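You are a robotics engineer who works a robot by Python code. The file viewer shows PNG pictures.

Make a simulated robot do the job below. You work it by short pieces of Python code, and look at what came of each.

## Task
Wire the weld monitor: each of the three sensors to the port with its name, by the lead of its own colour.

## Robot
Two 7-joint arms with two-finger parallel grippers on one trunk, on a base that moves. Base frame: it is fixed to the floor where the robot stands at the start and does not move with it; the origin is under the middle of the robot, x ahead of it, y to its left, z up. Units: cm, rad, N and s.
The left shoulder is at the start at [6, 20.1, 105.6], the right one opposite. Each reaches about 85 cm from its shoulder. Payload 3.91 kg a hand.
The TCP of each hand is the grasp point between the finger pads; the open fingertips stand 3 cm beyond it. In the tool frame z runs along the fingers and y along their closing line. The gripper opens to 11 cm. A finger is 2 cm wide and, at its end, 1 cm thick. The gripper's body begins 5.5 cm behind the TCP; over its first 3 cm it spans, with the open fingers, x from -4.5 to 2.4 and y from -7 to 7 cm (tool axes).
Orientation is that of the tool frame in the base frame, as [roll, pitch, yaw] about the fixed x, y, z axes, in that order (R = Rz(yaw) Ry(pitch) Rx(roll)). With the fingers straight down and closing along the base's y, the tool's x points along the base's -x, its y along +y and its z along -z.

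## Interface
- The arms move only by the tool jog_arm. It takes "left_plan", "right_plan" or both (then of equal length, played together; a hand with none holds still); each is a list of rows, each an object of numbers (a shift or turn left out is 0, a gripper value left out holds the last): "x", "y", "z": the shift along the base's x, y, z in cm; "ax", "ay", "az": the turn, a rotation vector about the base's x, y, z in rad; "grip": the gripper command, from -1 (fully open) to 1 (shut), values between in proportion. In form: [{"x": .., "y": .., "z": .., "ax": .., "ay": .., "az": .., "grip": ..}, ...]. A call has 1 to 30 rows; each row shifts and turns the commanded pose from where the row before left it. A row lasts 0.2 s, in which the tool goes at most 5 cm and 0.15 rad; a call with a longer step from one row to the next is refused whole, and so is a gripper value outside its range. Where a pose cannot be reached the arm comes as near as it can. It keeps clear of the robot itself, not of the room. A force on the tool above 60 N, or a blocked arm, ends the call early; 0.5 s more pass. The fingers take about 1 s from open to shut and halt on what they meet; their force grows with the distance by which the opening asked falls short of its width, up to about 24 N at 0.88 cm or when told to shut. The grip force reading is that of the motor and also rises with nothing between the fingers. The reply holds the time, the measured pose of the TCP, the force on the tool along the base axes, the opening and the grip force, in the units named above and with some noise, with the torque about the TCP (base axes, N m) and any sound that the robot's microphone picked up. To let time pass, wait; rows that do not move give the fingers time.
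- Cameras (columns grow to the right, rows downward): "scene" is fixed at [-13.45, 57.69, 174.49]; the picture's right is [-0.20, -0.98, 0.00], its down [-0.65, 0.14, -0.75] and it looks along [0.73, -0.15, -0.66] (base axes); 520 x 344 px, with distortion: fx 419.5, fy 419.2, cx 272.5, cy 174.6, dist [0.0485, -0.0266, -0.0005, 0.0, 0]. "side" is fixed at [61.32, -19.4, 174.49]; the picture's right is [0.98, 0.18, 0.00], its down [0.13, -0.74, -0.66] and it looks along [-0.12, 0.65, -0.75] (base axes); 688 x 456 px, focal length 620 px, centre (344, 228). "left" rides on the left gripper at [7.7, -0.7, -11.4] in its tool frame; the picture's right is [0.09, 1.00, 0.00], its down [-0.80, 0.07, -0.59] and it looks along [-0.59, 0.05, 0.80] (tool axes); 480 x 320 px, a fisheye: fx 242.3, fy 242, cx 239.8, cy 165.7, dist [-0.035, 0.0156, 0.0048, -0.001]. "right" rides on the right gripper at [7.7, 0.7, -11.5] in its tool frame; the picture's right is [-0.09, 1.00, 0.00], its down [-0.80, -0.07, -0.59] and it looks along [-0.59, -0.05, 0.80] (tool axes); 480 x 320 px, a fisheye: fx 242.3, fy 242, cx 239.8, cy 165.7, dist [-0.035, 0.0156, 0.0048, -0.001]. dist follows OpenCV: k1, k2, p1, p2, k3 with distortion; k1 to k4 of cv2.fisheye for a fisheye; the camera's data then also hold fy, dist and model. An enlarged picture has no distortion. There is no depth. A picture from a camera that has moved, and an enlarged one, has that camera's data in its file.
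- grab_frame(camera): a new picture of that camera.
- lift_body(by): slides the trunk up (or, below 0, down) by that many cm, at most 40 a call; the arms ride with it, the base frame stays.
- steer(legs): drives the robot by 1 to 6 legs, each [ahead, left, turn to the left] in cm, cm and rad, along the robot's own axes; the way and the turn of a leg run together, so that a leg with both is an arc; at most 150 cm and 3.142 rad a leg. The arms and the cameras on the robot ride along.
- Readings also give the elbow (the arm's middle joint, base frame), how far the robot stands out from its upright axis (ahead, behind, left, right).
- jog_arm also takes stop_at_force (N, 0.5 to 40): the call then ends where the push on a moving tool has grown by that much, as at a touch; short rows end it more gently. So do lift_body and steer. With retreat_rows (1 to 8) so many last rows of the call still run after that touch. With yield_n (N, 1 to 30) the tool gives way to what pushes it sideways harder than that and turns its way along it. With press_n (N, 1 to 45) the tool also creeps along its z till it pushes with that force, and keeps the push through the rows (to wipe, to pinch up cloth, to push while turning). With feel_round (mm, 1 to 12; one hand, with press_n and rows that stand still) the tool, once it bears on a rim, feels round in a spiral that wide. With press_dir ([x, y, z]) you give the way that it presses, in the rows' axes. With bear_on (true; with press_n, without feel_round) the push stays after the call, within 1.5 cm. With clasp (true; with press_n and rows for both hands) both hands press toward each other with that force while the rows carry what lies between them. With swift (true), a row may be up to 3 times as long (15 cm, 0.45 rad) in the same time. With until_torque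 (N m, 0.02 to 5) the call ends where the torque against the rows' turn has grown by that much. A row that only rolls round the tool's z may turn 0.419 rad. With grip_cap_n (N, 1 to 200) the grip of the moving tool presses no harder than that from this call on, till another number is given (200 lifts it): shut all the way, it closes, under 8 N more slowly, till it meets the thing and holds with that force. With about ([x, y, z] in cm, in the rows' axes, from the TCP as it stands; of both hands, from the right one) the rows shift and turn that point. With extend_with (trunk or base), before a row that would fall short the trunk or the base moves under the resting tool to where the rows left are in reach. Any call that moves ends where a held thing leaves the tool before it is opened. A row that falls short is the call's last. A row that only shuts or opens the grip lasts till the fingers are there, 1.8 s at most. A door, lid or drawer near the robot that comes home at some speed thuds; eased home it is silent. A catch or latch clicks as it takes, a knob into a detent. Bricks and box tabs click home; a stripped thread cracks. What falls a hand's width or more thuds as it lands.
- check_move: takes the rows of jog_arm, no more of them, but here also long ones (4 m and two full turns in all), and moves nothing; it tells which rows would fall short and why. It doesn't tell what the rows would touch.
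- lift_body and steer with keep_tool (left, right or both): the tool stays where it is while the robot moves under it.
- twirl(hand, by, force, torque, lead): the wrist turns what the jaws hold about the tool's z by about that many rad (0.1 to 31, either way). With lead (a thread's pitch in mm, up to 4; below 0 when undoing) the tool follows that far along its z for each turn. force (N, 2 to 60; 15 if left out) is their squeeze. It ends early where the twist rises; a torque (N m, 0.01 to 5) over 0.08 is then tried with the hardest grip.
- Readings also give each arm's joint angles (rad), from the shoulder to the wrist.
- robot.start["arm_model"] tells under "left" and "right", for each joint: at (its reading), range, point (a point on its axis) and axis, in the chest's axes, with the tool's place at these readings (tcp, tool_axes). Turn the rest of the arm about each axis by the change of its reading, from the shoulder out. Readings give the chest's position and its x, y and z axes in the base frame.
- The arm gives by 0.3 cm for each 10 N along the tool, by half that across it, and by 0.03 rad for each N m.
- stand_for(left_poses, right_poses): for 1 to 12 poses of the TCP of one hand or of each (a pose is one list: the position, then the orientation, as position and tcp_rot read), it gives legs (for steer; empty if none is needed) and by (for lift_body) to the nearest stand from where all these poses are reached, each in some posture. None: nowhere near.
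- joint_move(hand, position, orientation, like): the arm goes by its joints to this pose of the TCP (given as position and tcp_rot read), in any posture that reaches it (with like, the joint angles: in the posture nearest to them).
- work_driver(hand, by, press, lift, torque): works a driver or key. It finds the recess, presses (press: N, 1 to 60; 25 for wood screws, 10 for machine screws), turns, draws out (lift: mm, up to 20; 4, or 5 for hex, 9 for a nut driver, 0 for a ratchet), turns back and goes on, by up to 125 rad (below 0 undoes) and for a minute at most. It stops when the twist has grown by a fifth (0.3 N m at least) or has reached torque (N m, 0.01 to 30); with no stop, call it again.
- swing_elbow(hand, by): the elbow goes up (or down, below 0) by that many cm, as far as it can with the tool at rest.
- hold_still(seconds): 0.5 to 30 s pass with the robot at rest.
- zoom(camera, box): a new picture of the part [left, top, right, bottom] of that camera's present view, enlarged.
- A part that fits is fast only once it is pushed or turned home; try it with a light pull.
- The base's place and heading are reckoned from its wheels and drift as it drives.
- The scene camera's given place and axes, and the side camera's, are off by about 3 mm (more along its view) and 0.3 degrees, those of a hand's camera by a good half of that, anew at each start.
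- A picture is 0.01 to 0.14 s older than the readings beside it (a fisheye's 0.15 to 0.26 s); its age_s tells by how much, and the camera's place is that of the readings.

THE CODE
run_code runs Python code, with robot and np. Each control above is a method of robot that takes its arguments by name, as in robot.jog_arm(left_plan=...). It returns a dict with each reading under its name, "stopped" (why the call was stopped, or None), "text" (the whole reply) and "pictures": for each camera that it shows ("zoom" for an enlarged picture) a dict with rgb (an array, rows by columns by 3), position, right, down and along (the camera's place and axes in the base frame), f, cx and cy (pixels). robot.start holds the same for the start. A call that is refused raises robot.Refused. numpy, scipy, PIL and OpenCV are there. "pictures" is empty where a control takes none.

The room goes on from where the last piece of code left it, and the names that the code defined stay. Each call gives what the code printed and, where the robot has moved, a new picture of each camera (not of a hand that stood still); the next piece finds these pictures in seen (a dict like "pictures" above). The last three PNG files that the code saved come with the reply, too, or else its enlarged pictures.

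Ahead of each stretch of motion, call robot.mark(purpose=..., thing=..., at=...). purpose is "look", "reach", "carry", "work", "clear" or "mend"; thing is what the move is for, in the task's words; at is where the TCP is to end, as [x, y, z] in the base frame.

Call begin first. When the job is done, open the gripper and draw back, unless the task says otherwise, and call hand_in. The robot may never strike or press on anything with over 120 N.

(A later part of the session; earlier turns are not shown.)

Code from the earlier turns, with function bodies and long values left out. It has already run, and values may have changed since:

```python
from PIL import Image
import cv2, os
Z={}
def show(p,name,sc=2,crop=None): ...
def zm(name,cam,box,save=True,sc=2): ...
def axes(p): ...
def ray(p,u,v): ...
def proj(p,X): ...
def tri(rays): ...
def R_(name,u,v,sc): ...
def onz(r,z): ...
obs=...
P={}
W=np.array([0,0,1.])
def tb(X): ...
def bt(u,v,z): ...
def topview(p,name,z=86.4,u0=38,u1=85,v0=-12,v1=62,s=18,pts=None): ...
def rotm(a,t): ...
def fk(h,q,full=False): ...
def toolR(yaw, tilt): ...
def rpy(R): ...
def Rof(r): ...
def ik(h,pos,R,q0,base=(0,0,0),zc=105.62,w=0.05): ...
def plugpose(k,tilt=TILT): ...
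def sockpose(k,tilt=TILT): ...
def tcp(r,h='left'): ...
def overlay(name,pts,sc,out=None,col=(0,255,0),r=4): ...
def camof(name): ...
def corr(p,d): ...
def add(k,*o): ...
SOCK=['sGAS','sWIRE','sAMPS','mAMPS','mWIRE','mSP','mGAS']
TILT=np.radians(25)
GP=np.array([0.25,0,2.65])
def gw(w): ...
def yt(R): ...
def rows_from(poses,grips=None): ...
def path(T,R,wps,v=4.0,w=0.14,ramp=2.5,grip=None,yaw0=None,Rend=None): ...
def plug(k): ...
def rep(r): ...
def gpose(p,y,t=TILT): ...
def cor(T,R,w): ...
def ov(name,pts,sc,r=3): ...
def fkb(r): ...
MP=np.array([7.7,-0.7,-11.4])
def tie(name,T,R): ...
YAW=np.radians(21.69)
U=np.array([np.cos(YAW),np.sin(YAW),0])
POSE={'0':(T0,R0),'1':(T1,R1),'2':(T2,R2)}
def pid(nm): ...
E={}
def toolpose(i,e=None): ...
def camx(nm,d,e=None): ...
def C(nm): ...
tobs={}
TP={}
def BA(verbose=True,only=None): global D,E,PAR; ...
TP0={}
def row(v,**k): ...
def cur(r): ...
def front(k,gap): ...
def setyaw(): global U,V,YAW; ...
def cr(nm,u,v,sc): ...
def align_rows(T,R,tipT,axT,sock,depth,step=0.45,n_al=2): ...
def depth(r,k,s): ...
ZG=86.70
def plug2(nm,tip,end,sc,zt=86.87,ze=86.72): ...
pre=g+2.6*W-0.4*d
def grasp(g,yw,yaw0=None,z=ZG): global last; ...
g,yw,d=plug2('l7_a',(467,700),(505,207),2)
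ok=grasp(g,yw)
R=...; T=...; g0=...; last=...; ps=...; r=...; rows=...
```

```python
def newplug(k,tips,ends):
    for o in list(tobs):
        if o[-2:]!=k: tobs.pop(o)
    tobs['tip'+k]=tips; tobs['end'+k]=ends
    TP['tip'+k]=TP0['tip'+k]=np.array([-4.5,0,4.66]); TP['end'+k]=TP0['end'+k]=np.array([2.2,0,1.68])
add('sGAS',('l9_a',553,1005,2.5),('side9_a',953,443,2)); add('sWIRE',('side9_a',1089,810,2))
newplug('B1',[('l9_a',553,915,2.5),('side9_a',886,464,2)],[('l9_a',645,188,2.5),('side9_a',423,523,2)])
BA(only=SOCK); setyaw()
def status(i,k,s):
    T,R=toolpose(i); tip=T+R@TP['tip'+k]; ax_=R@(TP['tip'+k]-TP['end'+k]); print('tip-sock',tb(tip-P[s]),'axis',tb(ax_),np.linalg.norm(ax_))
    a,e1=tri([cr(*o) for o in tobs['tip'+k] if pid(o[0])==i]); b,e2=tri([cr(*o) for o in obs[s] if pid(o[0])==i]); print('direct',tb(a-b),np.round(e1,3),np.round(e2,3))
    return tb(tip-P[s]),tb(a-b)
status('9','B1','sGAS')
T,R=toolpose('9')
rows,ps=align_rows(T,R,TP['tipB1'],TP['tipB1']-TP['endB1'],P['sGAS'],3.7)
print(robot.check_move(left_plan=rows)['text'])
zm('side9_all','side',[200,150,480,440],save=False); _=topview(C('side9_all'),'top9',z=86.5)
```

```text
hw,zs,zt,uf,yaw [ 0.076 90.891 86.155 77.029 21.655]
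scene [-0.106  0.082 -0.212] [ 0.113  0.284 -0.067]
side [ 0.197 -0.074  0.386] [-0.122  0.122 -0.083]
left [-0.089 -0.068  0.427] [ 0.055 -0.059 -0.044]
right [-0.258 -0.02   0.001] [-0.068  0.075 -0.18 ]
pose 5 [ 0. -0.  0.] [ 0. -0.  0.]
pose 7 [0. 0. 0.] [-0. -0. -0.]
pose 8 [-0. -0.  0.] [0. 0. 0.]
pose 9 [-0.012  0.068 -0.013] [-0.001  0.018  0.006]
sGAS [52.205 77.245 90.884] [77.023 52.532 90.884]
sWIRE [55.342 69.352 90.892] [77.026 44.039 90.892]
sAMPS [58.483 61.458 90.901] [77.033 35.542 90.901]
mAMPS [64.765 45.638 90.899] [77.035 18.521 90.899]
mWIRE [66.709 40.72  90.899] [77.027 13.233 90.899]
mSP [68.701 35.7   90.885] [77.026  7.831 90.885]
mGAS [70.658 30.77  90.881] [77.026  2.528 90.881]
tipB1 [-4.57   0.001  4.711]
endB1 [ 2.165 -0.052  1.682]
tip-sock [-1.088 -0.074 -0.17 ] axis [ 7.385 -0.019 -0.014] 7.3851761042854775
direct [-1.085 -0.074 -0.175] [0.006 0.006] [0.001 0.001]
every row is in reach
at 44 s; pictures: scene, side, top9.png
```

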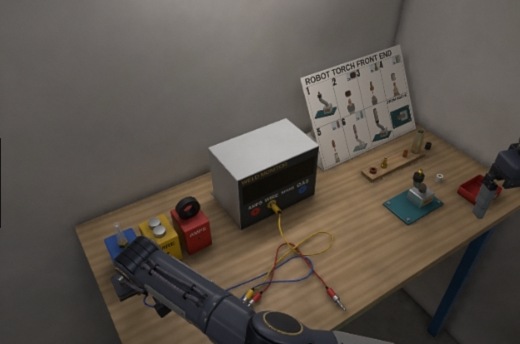

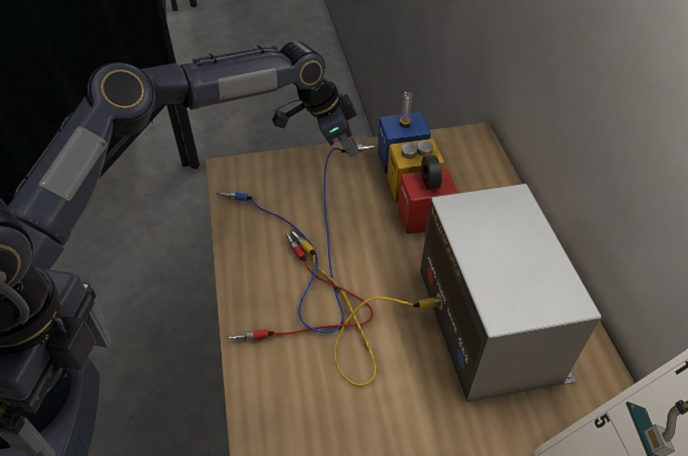

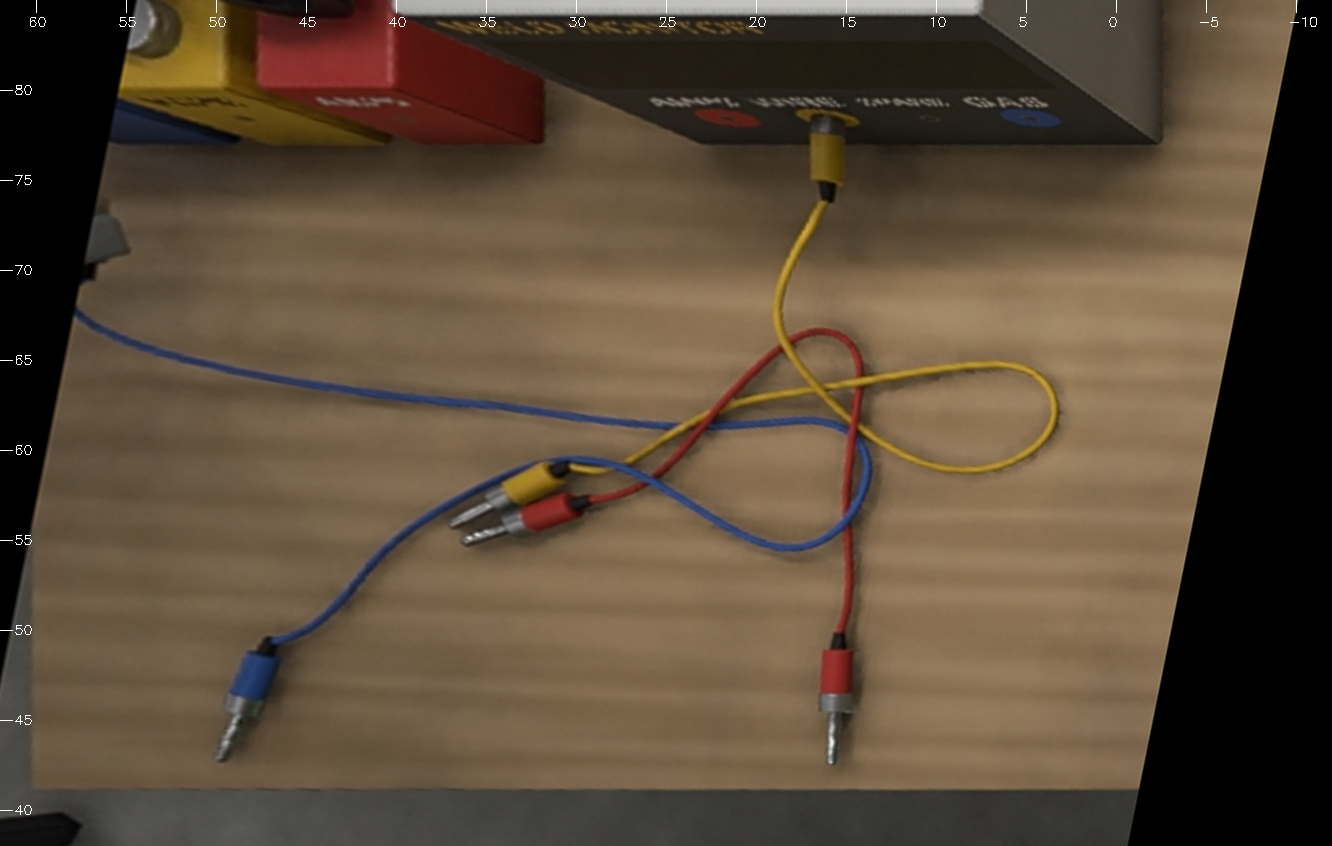

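```python
def insert(i,k,s,what):
    global last
    T,R=toolpose(i); e=E[i][:3]
    rows,ps=align_rows(T,R,TP['tip'+k],TP['tip'+k]-TP['end'+k],P[s]+0.02*W,1.6)
    robot.mark(purpose='work',thing=what,at=[float(x) for x in ps[-1][0]+1.4*U])
    def dep(r): T,R=cur(r); return tb(T+e+R@TP['tip'+k]-P[s]),tb(r['left_contact_force'])
    r=robot.jog_arm(left_plan=rows,stop_at_force=7); last=r; a,f=dep(r); print('in',r['stopped'],a,f)
    if r['stopped'] or a[0]<0.9: return False
    adv=3.7-1.6; lat=-(a[2]*W)*0.5
    r=robot.jog_arm(left_plan=[row(0.45*U+lat),row(0.45*U),row(0.4*U),row(0.3*U),row(0.25*U),row(0.25*U)],stop_at_force=17); last=r; a,f=dep(r)
    snap=[l for l in r['text'].split('\n') if 'heard' in l]; print('home',r['stopped'],a,f,snap)
    if not snap or a[0]<2.75: return False
    back=float(np.clip(0.041*(-f[0])+0.2,0.4,1.0))
    r=robot.jog_arm(left_plan=[row(-back*.4*U),row(-back*.35*U),row(-back*.25*U),{},{}]); last=r; a2,f2=dep(r)
    print('pull',back,a2,f2,tb(r.get('left_mean force',[0,0,0])),[l for l in r['text'].split('\n') if 'heard' in l])
    return a2[0]>a[0]-0.35 and f2[0]>1.5
def release(what):
    global last
    T,R=cur(last); robot.mark(purpose='clear',thing=what,at=[float(x) for x in T-1.6*U+2.8*W])
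    last=robot.jog_arm(left_plan=[row(0.15*U,grip=gw(3.4)),dict(grip=gw(3.4))])
def findplug(nm,colour,near,rad=9):
    s=12; u0,u1,v0,v1=41.6,70,-5,60
    im=topview(C(nm),None,z=86.85,u0=u0,u1=u1,v0=v0,v1=v1,s=s); hsv=cv2.cvtColor(im,cv2.COLOR_RGB2HSV).astype(int); f=im.astype(int)
    m={'B':(f[...,2]>f[...,0]+25),'R':(f[...,0]>2.2*f[...,1])&(f[...,0]>60),'Y':(hsv[...,1]>190)&(hsv[...,0]>15)&(hsv[...,0]<32)&(hsv[...,2]>60)}[colour].astype(np.uint8)
    m=cv2.morphologyEx(m,cv2.MORPH_OPEN,cv2.getStructuringElement(cv2.MORPH_ELLIPSE,(11,11)))
    n,lab,st,cen=cv2.connectedComponentsWithStats(m); best=None
    for j in range(1,n):
        uv=np.array([u1-cen[j][1]/s,v1-cen[j][0]/s]); dist=np.linalg.norm(uv-near)
        if 2<st[j,4]/s**2<7 and dist<rad and (best is None or dist<best[0]): best=(dist,uv)
    if best is None: return None
    uv=best[1]; yy,xx=np.nonzero((hsv[...,1]<55)&(hsv[...,2]>55)&(hsv[...,2]<254)); q=np.c_[u1-yy/s,v1-xx/s]-uv; rr=np.linalg.norm(q,axis=1); q=q[(rr>1.3)&(rr<5.2)]
    if len(q)<20: return None
    a=np.arctan2(*np.median(q/np.linalg.norm(q,axis=1)[:,None],axis=0)[::-1])+YAW
    return bt(uv[0],uv[1],ZG),a,np.array([np.cos(a),np.sin(a),0])
t0=findplug('side9_all','B',np.array([47.3,48.])); print(tb(t0[0]),np.degrees(t0[1]))
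ok=insert('9','B1','sGAS','blue lead into the GAS sensor'); print(ok,last['clock'])
if ok:
    release('blue lead in the GAS sensor')
    zm('side10_all','side',[190,150,380,290],save=False)
    fp=findplug('side10_all','B',tb(t0[0])[:2]); 
    if fp is not None:
        g,yw,d=fp; yw=yw%(2*np.pi); print(tb(g),np.degrees(yw))
        T,R=cur(last); g0=T+R@GP; pre=g+3.2*W-0.4*d
        rows,ps=path(T,R,[(g0-1.6*U+3*W,YAW+.12,TILT),(bt(62,50.5,96),(YAW+yw)/2,TILT*.8),(pre,yw,TILT)],v=3.5,w=0.145,ramp=1.8)
        c=robot.check_move(left_plan=rows)['text']; print(len(rows),c)
        if c.startswith('every'):
            robot.mark(purpose='reach',thing='blue lead, other plug',at=[float(x) for x in gpose(g,yw)[0]])
            r=robot.jog_arm(left_plan=rows); rep(r); last=r
            POSE['11']=cur(r); zm('l11_a','left',[160,40,320,200],save=False); print(ov('l11_a',[g+5.1*d,g-2.2*d],2))
```

```text
[47.454 47.543 86.7  ] 177.49281009493532
in None [ 1.529  0.005 -0.013] [-3.469 -1.42  -0.6  ]
home None [ 2.98  -0.028  0.068] [-17.555  -4.65    0.9  ] ['heard: snap']
pull 0.9197519176646765 [ 3.002 -0.019  0.138] [ 4.587 -0.1   -1.1  ] [ 4.474 -0.249 -1.29 ] []
True 48.8
[43.951 48.458 86.7  ] 168.05940733818815
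20 every row is in reach
{'stopped': None, 'clock': 54.5, 'left_position': [24.17, 60.95, 92.48], 'left_tcp_rot': [3.136, 0.435, -0.208], 'left_contact_force': [-0.3, 0.3, 0.0], 'left_torque': [-0.02, -0.01, 0.01], 'left_grip_width': 3.33, 'left_gripper_force': 0.0, 'left_joint angles': [1.103, 0.461, 0.26, 1.508, -0.764, 1.251, 2.416], 'left_elbow': [12.87, 43.07, 129.31], 'robot x, y, heading': [-0.1, -0.01, 0.002], 'chest position': [0.14, 0.09, 105.63]}
["left joints allow a turn about the tool's z of: [5.585, -0.698]"]
[[459.394 621.804]
 [501.213 278.163]]
at 54 s; pictures: scene, left, side, l11_a.png
```

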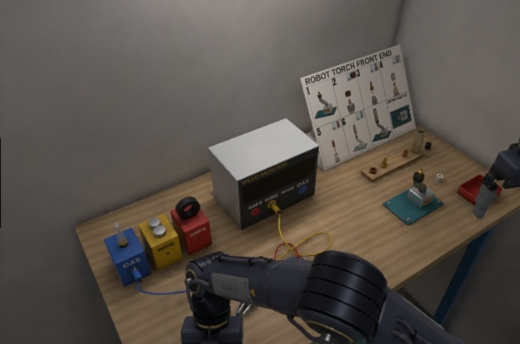

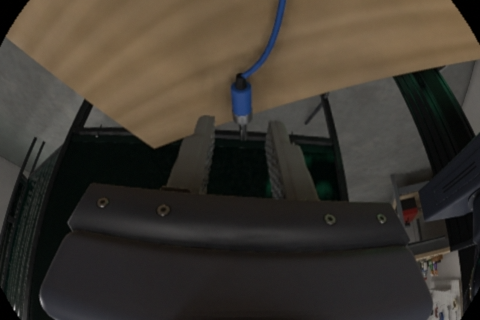

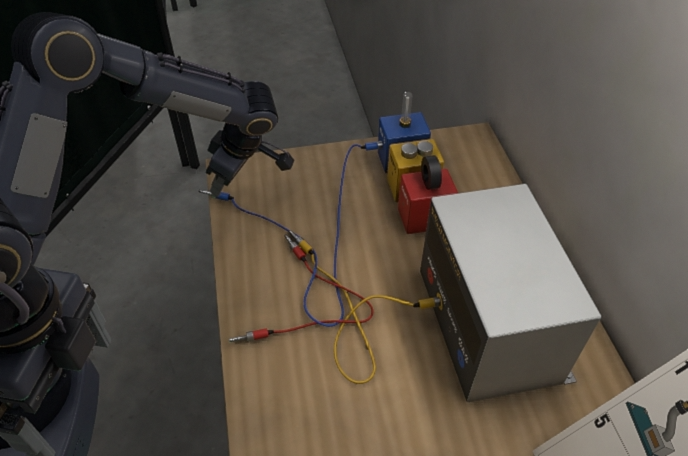

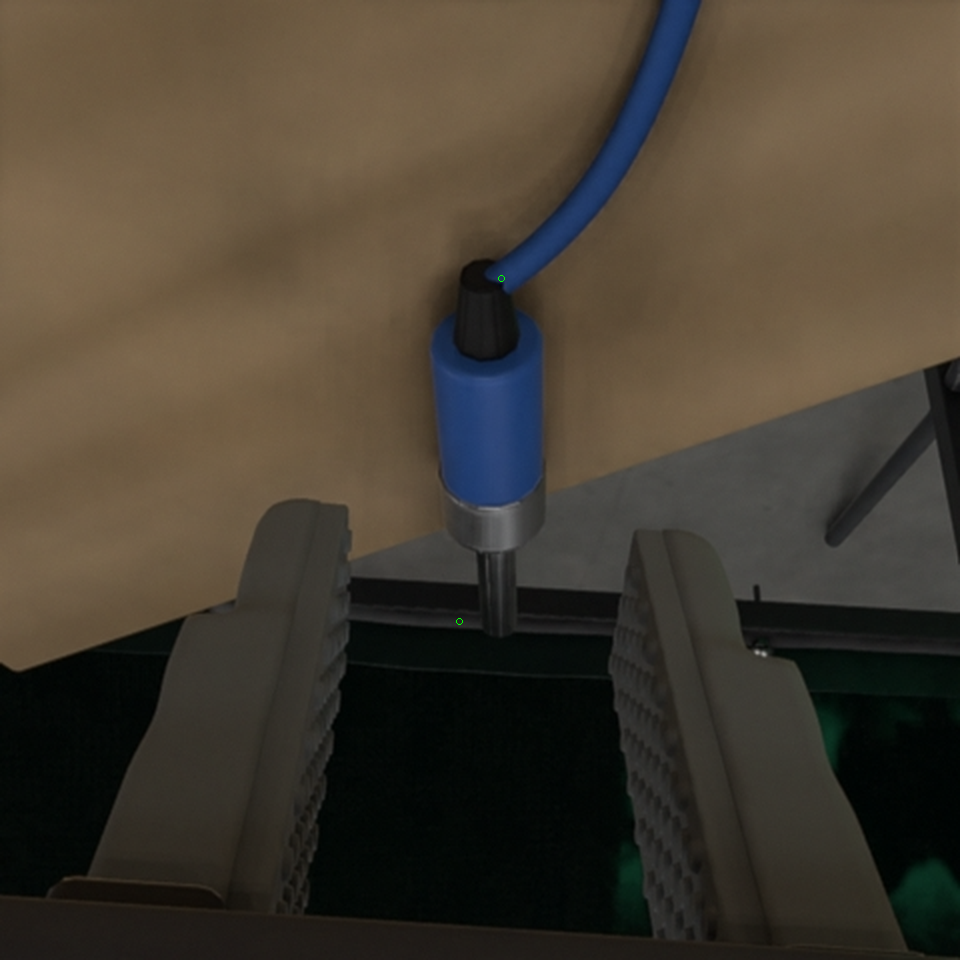

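```python
BOXH=[160,40,320,200]
def shift(a,b,box,sc):
    A=Z[a]['rgb']; B=Z[b]['rgb']; x0,y0,x1,y1=[int(t/sc) for t in box]
    res=cv2.matchTemplate(B,A[y0:y1,x0:x1],cv2.TM_CCOEFF_NORMED); _,mx,_,loc=cv2.minMaxLoc(res)
    return (np.array(loc)-[x0,y0])*sc,mx
zm('l11_b','left',BOXH,save=False)
s1,m1=shift('l11_a','l11_b',(440,250,530,380),2); s2,m2=shift('l11_a','l11_b',(440,470,550,560),2); print(s1,m1,s2,m2)
def lookfront(i,k,s,scene=False):
    POSE[i]=cur(last); T,R=POSE[i]
    pts=[P[s],T+R@np.array([-4.57,0,4.7]),T+R@np.array([2.17,0,1.68])]
    zm(f'l{i}_a','left',[195,95,285,195],save=False); print(ov(f'l{i}_a',pts,2.5))
    c=proj(seen['side'],P[s])[0]
    zm(f'side{i}_a','side',[c[0]-75,c[1]-35,c[0]+30,c[1]+35],save=False); print(ov(f'side{i}_a',pts,2))
    zm(f'side{i}_all','side',[190,140,490,455],save=False); topview(C(f'side{i}_all'),f'top{i}',z=86.5)
if min(m1,m2)>0.85 and abs(np.r_[s1,s2]).max()<40:
    g,yw,d=plug2('l11_b',np.array([499,626])+s2,np.array([482,277])+s1,2)
    ok=grasp(g,yw,z=ZG-0.03)
    if ok:
        T,R=cur(last); g0=tb(T+R@GP); goal=front('mGAS',1.3)+0.05*W
        rows,ps=path(T,R,[(bt(g0[0]+.6,g0[1]-.3,89.5),yw-0.05,TILT),(bt(54,42,96),YAW+1.75,TILT),(bt(64,25,98),YAW+.75,TILT),(bt(68,8,96),YAW+.1,TILT),(goal,YAW-0.005,TILT-0.015)],v=2.9,w=0.14)
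        c=robot.check_move(left_plan=rows[:30])['text']; print(len(rows),c)
        if c.startswith('every') and len(rows)<=30:
            robot.mark(purpose='carry',thing='blue lead to the GAS port of the weld monitor',at=[float(x) for x in gpose(front('mGAS',-2.9),YAW)[0]])
            r=robot.jog_arm(left_plan=rows); rep(r); last=r
            lookfront('12','B2','mGAS')
```

```text
[0 0] 0.9986847043037415 [0 0] 0.998387336730957
plug [44.01  48.377 86.7  ] yaw 175.3854064869381 len 7.1636711737421415
down None [44.081 48.424 86.719] [44.01  48.377 86.67 ] [0.1, -0.9, -0.8]
grip 1.37 24.0 [0.9, -0.7, 0.4]
26 every row is in reach
{'stopped': None, 'clock': 63.0, 'left_position': [63.88, 28.09, 93.46], 'left_tcp_rot': [-3.137, 0.422, -2.762], 'left_contact_force': [-0.1, -0.1, 0.2], 'left_torque': [0.01, -0.01, -0.01], 'left_grip_width': 1.37, 'left_gripper_force': 23.9, 'left_joint angles': [0.445, 0.873, 0.693, 1.367, -1.306, 0.984, 1.014], 'left_elbow': [29.32, 38.2, 122.12], 'robot x, y, heading': [-0.1, -0.01, 0.002], 'chest position': [0.17, 0.13, 105.47]}
["left joints allow a turn about the tool's z of: [4.014, -2.094]"]
[[548.074 986.573]
 [552.563 915.515]
 [656.851 189.177]]
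[[949.849 452.277]
 [851.291 471.895]
 [235.405 585.116]]
at 64 s; pictures: scene, left, side, l12_a.png, side12_a.png, top12.png
```

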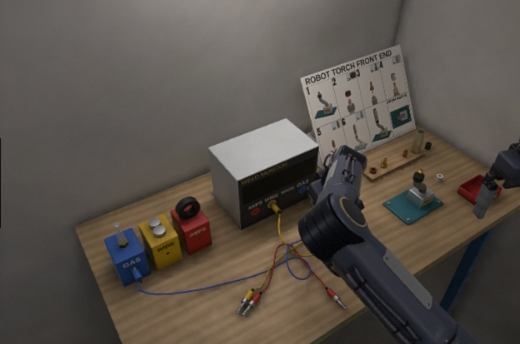

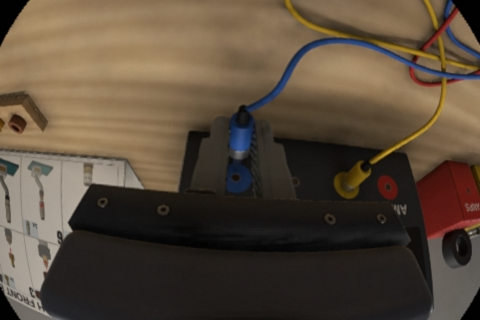

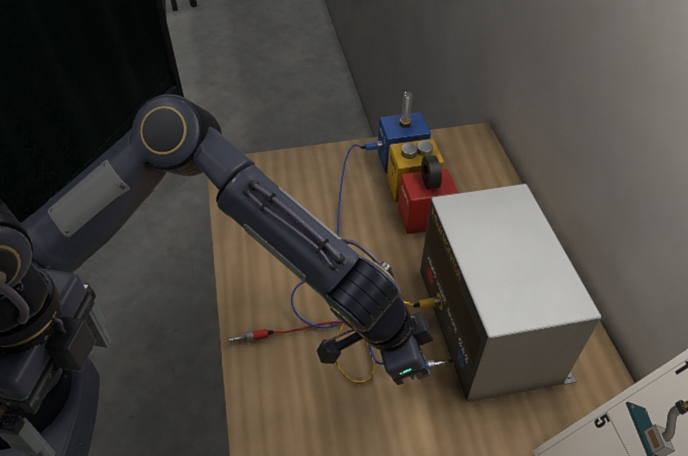

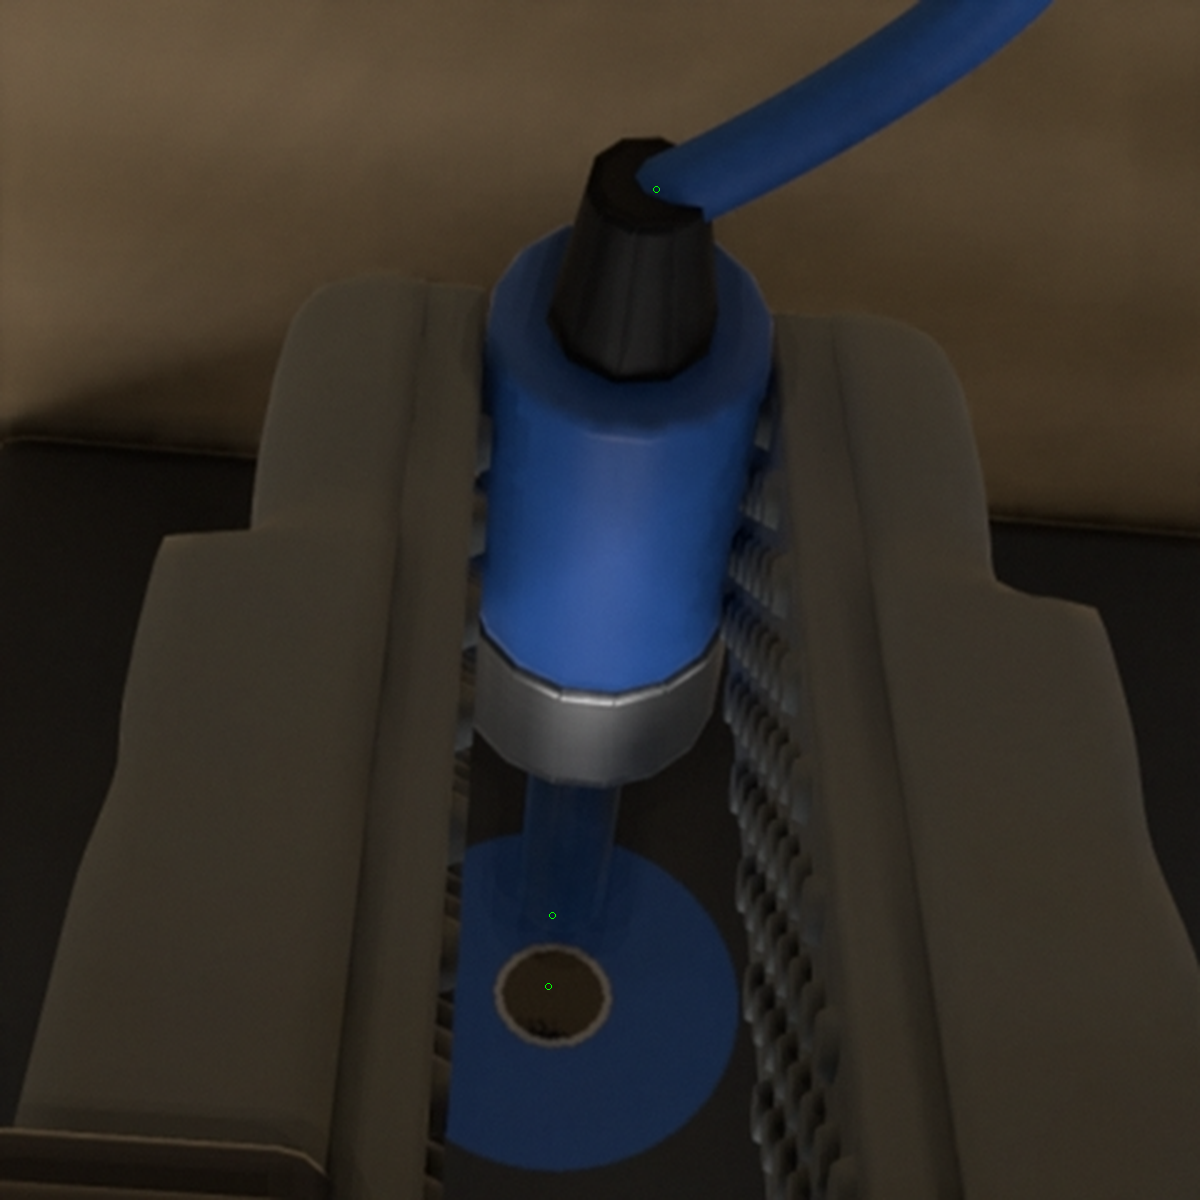

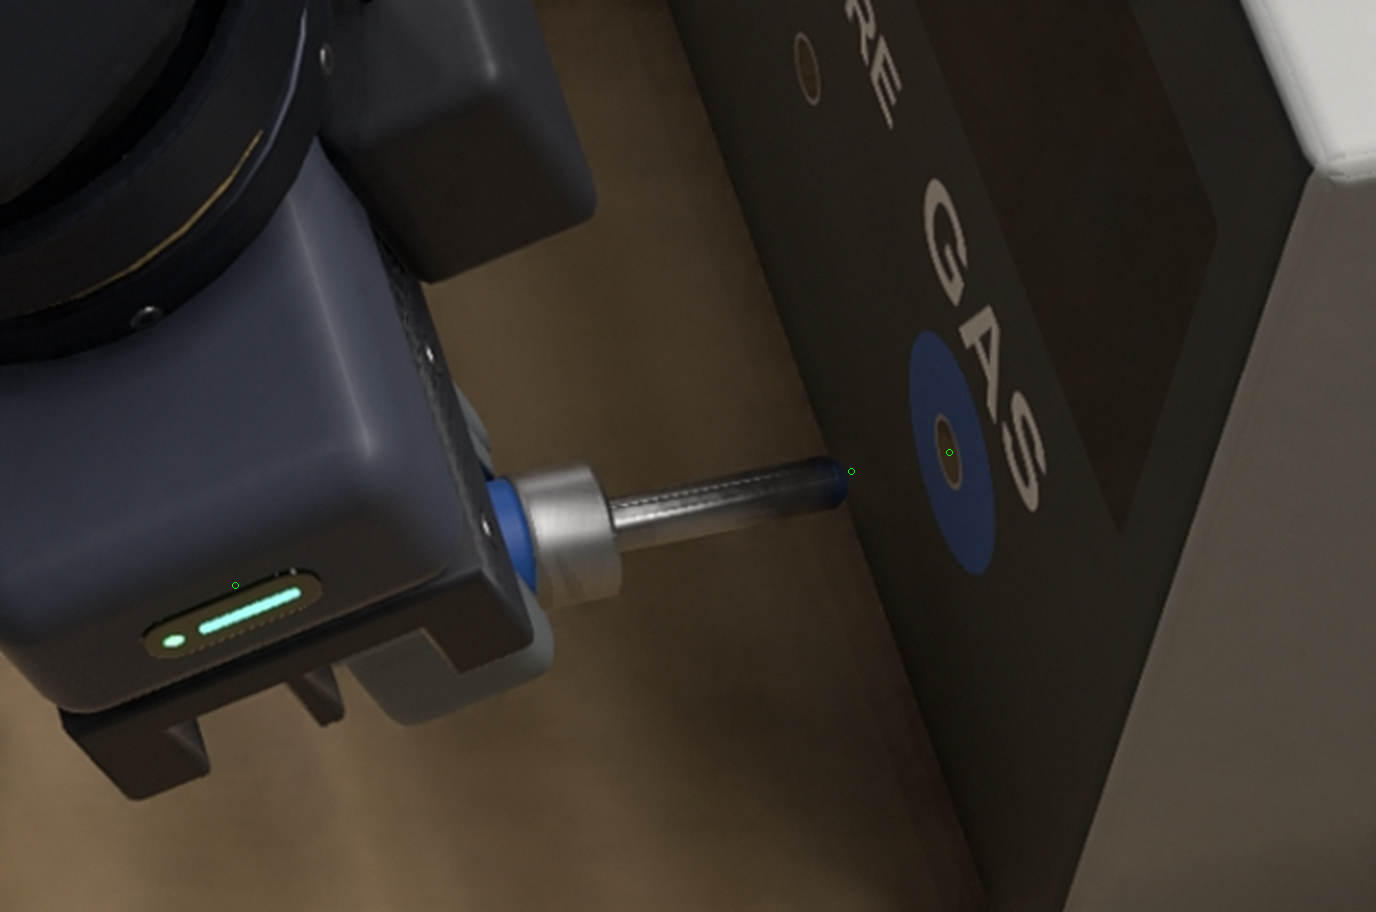

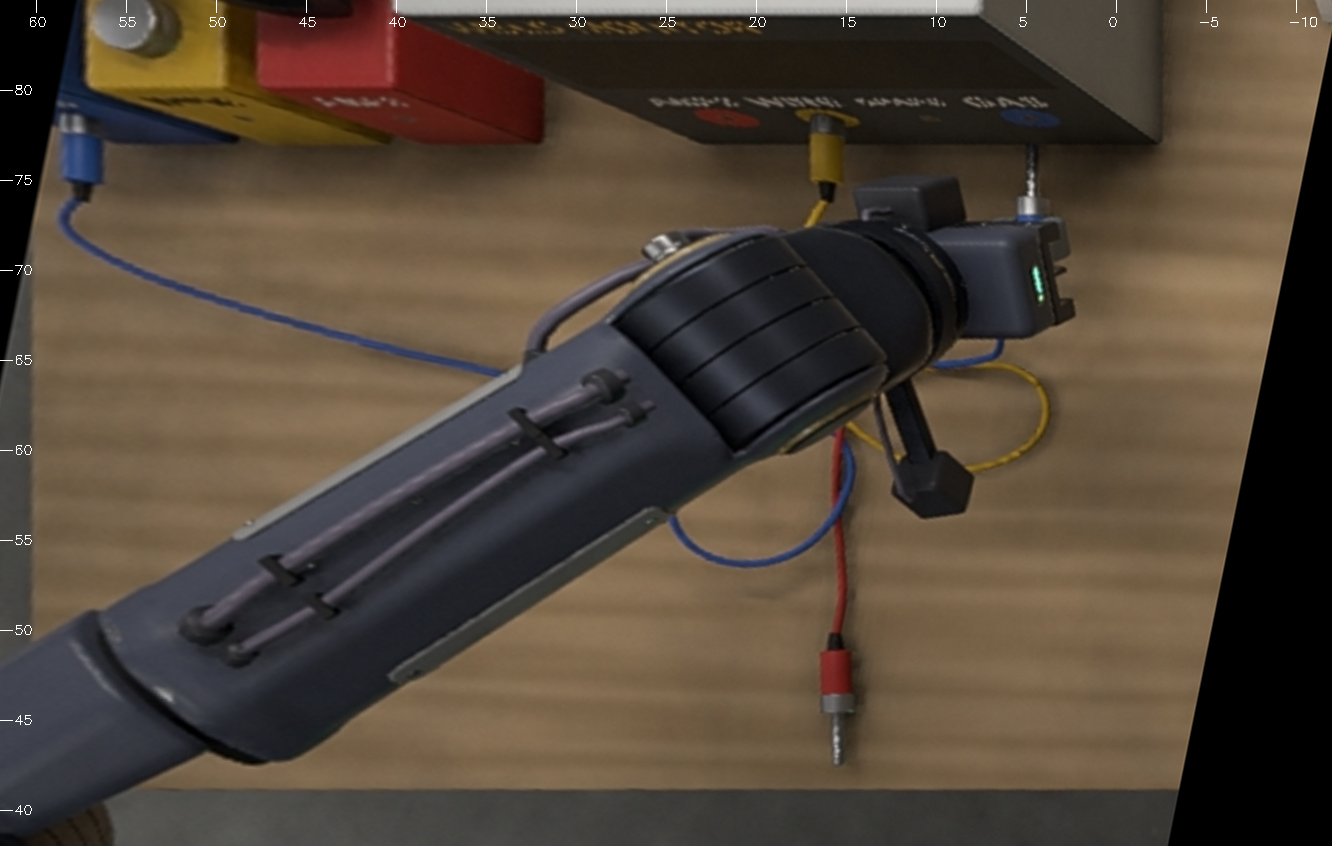

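```python
def enh(nm,box=(160,290,300,440),sc=6):
    a=Z[nm]['rgb'][box[1]:box[3],box[0]:box[2]].astype(float); lo=np.percentile(a,1,axis=(0,1)); hi=np.percentile(a,88,axis=(0,1))
    a=np.clip((a-lo)/(hi-lo),0,1)*255; Image.fromarray(a.astype(np.uint8)).resize(((box[2]-box[0])*sc,(box[3]-box[1])*sc),Image.BICUBIC).save(f'p/{nm}_e.png')
enh('l12_a',sc=5); enh('l9_a',sc=5)
zm('sc12_a','scene',[220,225,360,325],sc=2.5)
```

```text
at 64 s; pictures: l12_a_e.png, l9_a_e.png, sc12_a.png
```

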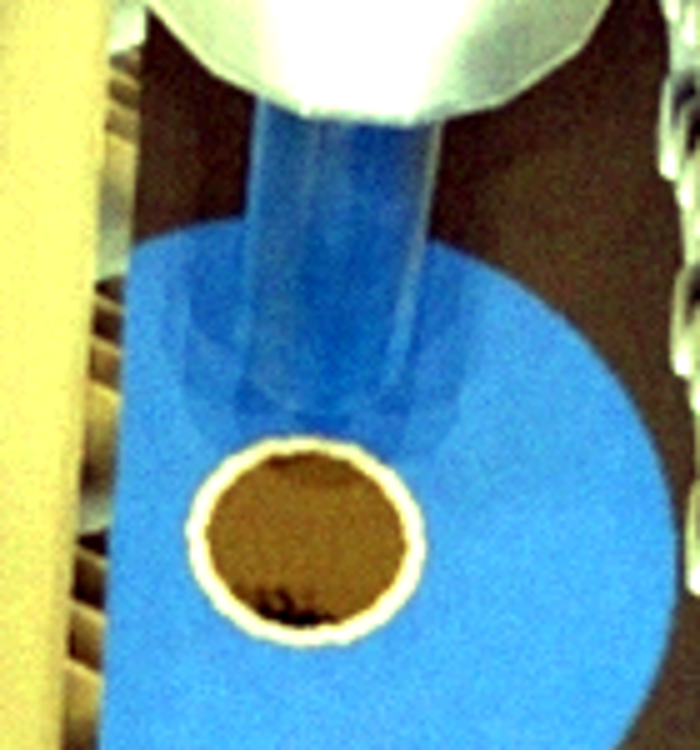

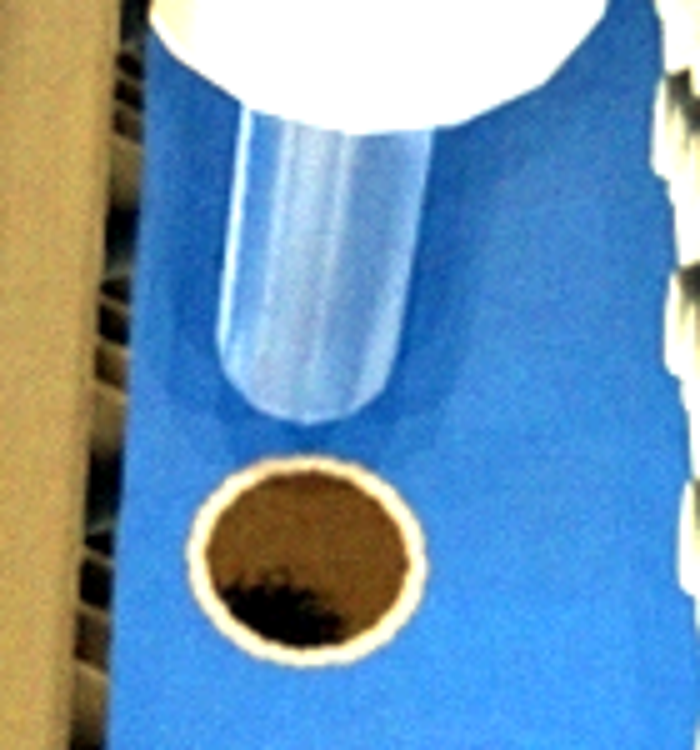

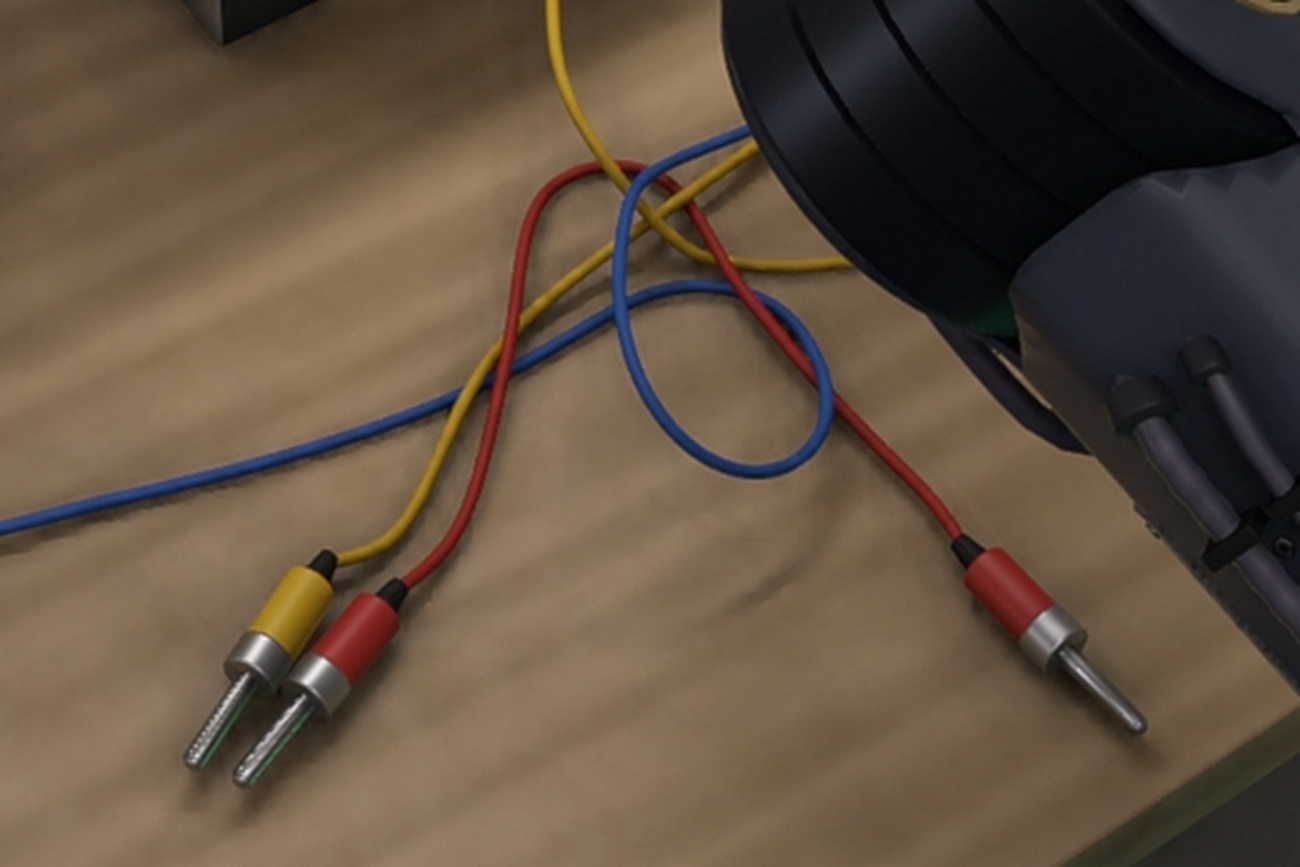

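```python
def fixlen(i,k,L=7.385):
    T,R=toolpose(i); o=[a for a in tobs['end'+k] if a[0][0]=='l'][0]; c,dv=cr(*o); tip=T+R@TP['tip'+k]
    ts=np.linspace(11,17,1201); X=c+ts[:,None]*dv; j=np.argmin(abs(np.linalg.norm(X-tip,axis=1)-L)); TP['end'+k]=R.T@(X[j]-T); print('end',TP['end'+k])
add('mGAS',('l12_a',553,995.5,2.5),('side12_a',948,452,2)); add('mSP',('side12_a',807,69,2))
newplug('B2',[('l12_a',561,910.5,2.5),('side12_a',849,480,2)],[('l12_a',642,185,2.5)])
BA(only=['mGAS']); setyaw(); fixlen('12','B2')
a,b=status('12','B2','mGAS')
if abs(a-b).max()<0.08 and abs(a[1:]).max()<0.4:
    ok=insert('12','B2','mGAS','blue lead into the GAS port'); print(ok,last['clock'])
    zm('sc13_a','scene',[225,275,285,322],sc=2.5); zm('sc13_b','scene',[220,225,360,325],sc=2.5)
```

```text
hw,zs,zt,uf,yaw [ 0.077 90.909 86.173 77.032 21.655]
scene [-0.114  0.082 -0.203] [ 0.118  0.283 -0.066]
side [ 0.203 -0.088  0.407] [-0.122  0.123 -0.096]
left [-0.092 -0.072  0.422] [ 0.04  -0.049 -0.048]
right [-0.247 -0.013  0.004] [-0.074  0.082 -0.182]
pose 8 [ 0. -0. -0.] [ 0. -0. -0.]
pose 9 [-0.024  0.064  0.006] [0.006 0.001 0.017]
pose 11 [ 0. -0. -0.] [ 0.  0. -0.]
pose 12 [-0.006 -0.037 -0.046] [-0.006  0.008 -0.002]
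mGAS [70.654 30.783 90.899] [77.027  2.538 90.899]
tipB2 [-4.563  0.047  4.764]
endB2 [ 2.156 -0.068  1.752]
end [ 2.168 -0.072  1.724]
tip-sock [-1.221 -0.045 -0.073] axis [ 7.386  0.118 -0.018] 7.386574467335032
direct [-1.206 -0.05  -0.088] [0.021 0.021] [0.005 0.005]
in None [ 1.582  0.001 -0.012] [-3.122  0.809 -0.9  ]
home None [ 2.958 -0.093  0.037] [-19.969   2.549   1.4  ] ['heard: snap']
pull 1.0 [ 2.988 -0.008  0.008] [ 6.464 -0.522 -2.6  ] [ 5.946 -1.554 -2.1  ] []
True 68.6
at 69 s; pictures: scene, left, side, sc13_a.png, sc13_b.png
```

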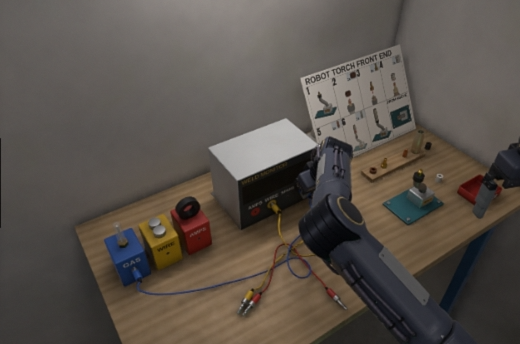

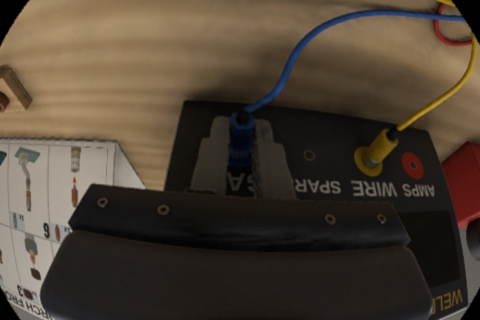

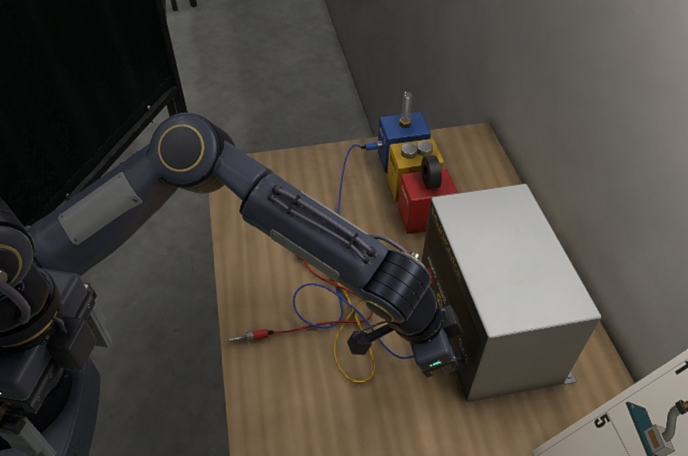

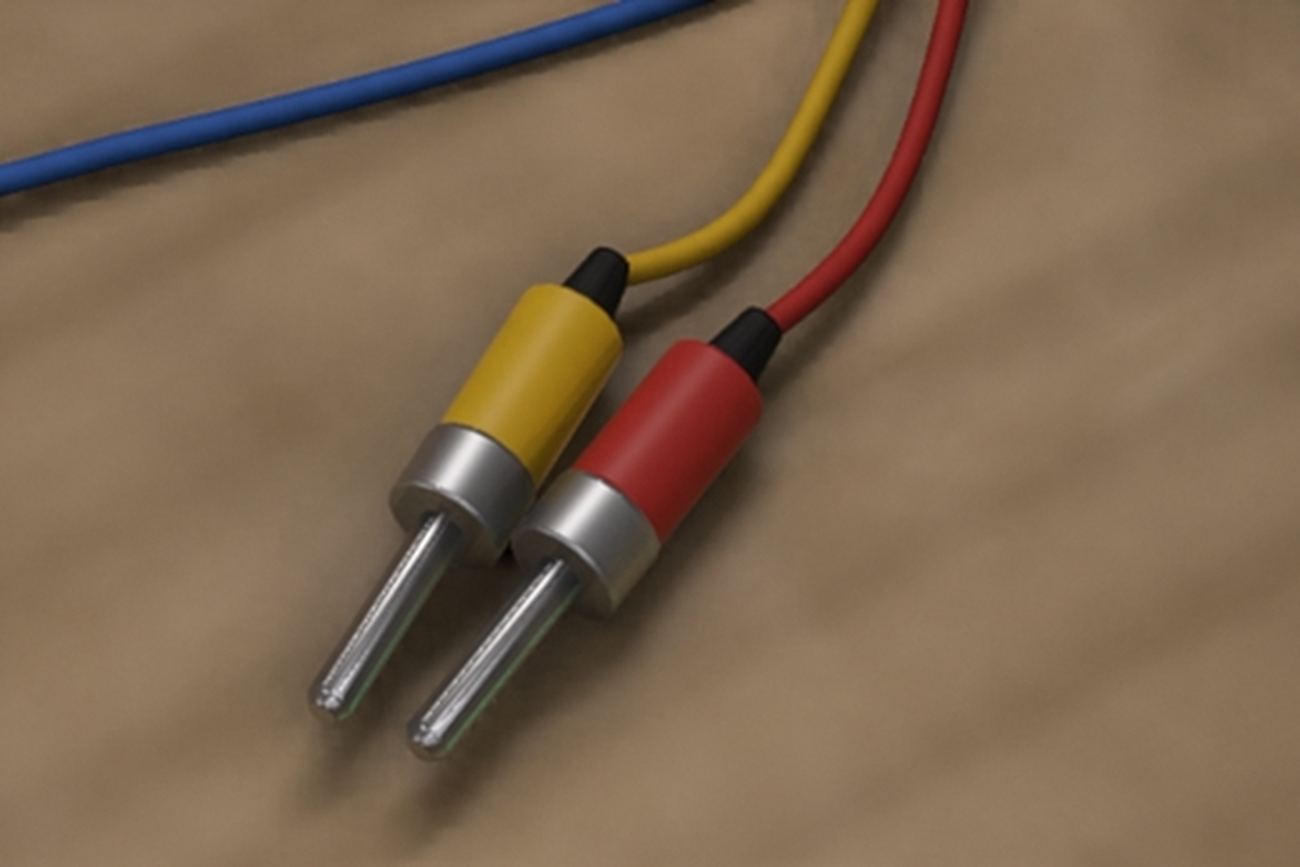

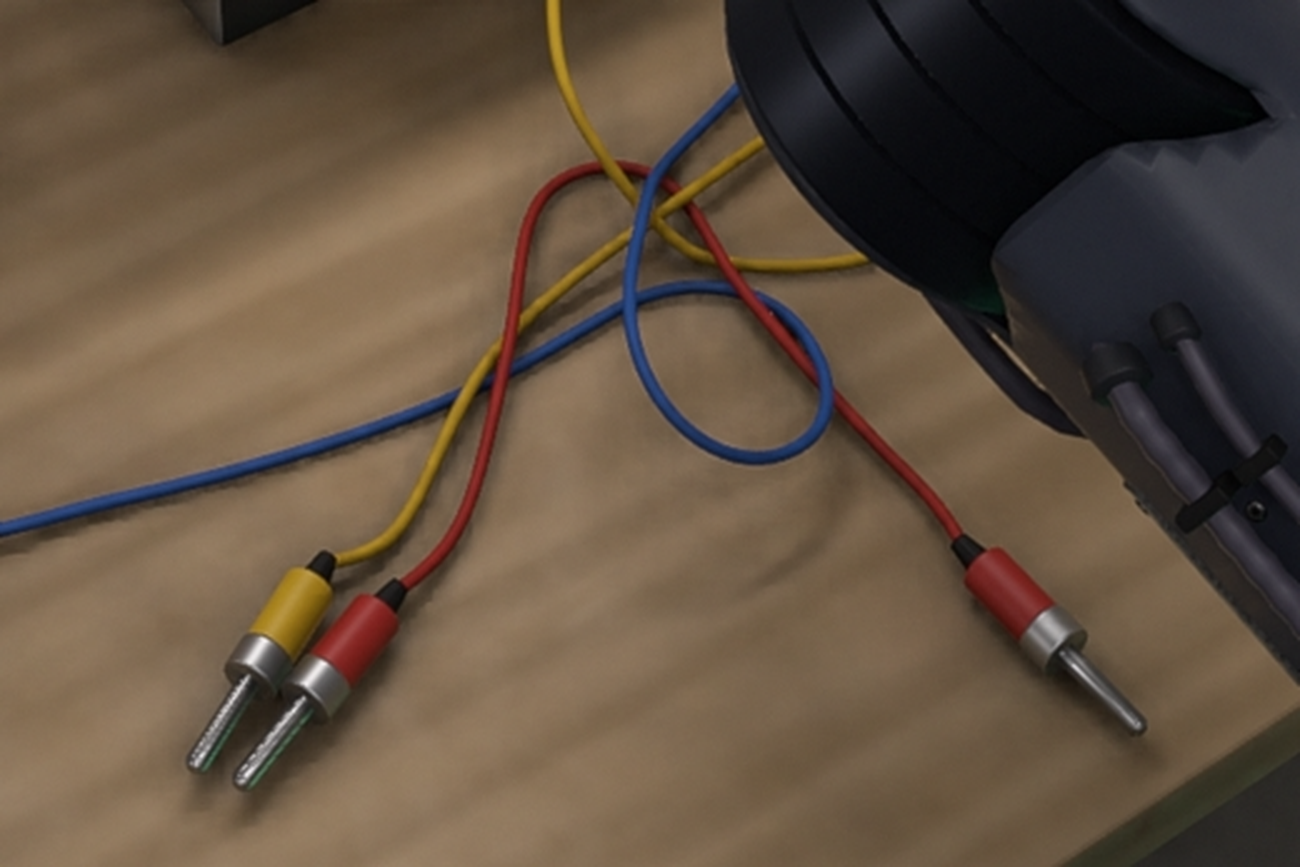

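```python
zm('side13_b','side',[220,255,440,400],sc=2)
g,yw,d=plug2('sc13_b',(1140,728),(960,542),2.5); yw=yw%(2*np.pi)-2*np.pi
T,R=cur(last); g0=T+R@GP; pre=g+3.0*W-0.4*d
rowsR,psR=path(T,R,[(g0-1.8*U+3.2*W,YAW-.08,TILT),(bt(60,5,98),YAW-1.45,TILT*.8),(bt(50,12,94),yw+.45,TILT),(pre,yw,TILT)],v=3.5,w=0.145,ramp=1.8)
print(len(rowsR),robot.check_move(left_plan=rowsR)['text'])
q=np.array(last['left_joint angles'])
for T_,R_2 in psR[::3]+[psR[-1]]:
    q,e=ik('left',T_,R_2,q); print(tb(T_+R_2@GP),tb(T_+R_2@MP),q,round(e,2))
```

```text
plug [47.63  15.525 86.7  ] yaw -155.94037129750964 len 7.192305237203717
24 every row is in reach
[74.778  2.601 90.91 ] [ 62.217   2.145 100.679] [ 0.415  0.971  0.687  1.14  -1.258  1.017  0.839] 0.0
[70.672  2.833 95.358] [ 58.212   5.049 105.013] [ 0.518  0.817  0.797  1.335 -1.19   0.996  0.662] 0.0
[66.43   3.342 97.06 ] [ 56.272  10.315 107.138] [ 0.703  0.777  1.003  1.435 -1.056  1.031  0.166] 0.0
[63.017  4.022 97.803] [ 56.814  14.283 108.274] [ 0.821  0.808  1.166  1.449 -0.958  1.159 -0.314] 0.0
[59.428  5.24  97.985] [ 58.051  17.016 108.606] [ 0.908  0.85   1.289  1.467 -0.901  1.308 -0.747] 0.0
[55.525  7.431 97.17 ] [ 59.27   19.017 107.425] [ 1.004  0.91   1.391  1.504 -0.866  1.456 -1.163] 0.0
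[51.942 10.179 95.435] [ 60.452  19.469 105.163] [ 1.057  0.981  1.438  1.527 -0.869  1.624 -1.559] 0.0
[49.202 13.038 92.923] [ 60.912  17.981 102.506] [ 1.069  1.038  1.431  1.569 -0.943  1.766 -1.93 ] 0.0
[48.029 15.542 89.7  ] [60.679 16.774 99.285] [ 1.085  1.087  1.395  1.616 -1.054  1.82  -2.206] 0.0
[48.029 15.542 89.7  ] [60.679 16.774 99.285] [ 1.085  1.087  1.395  1.616 -1.054  1.82  -2.206] 0.0
at 69 s; pictures: scene, side, side13_b.png
```

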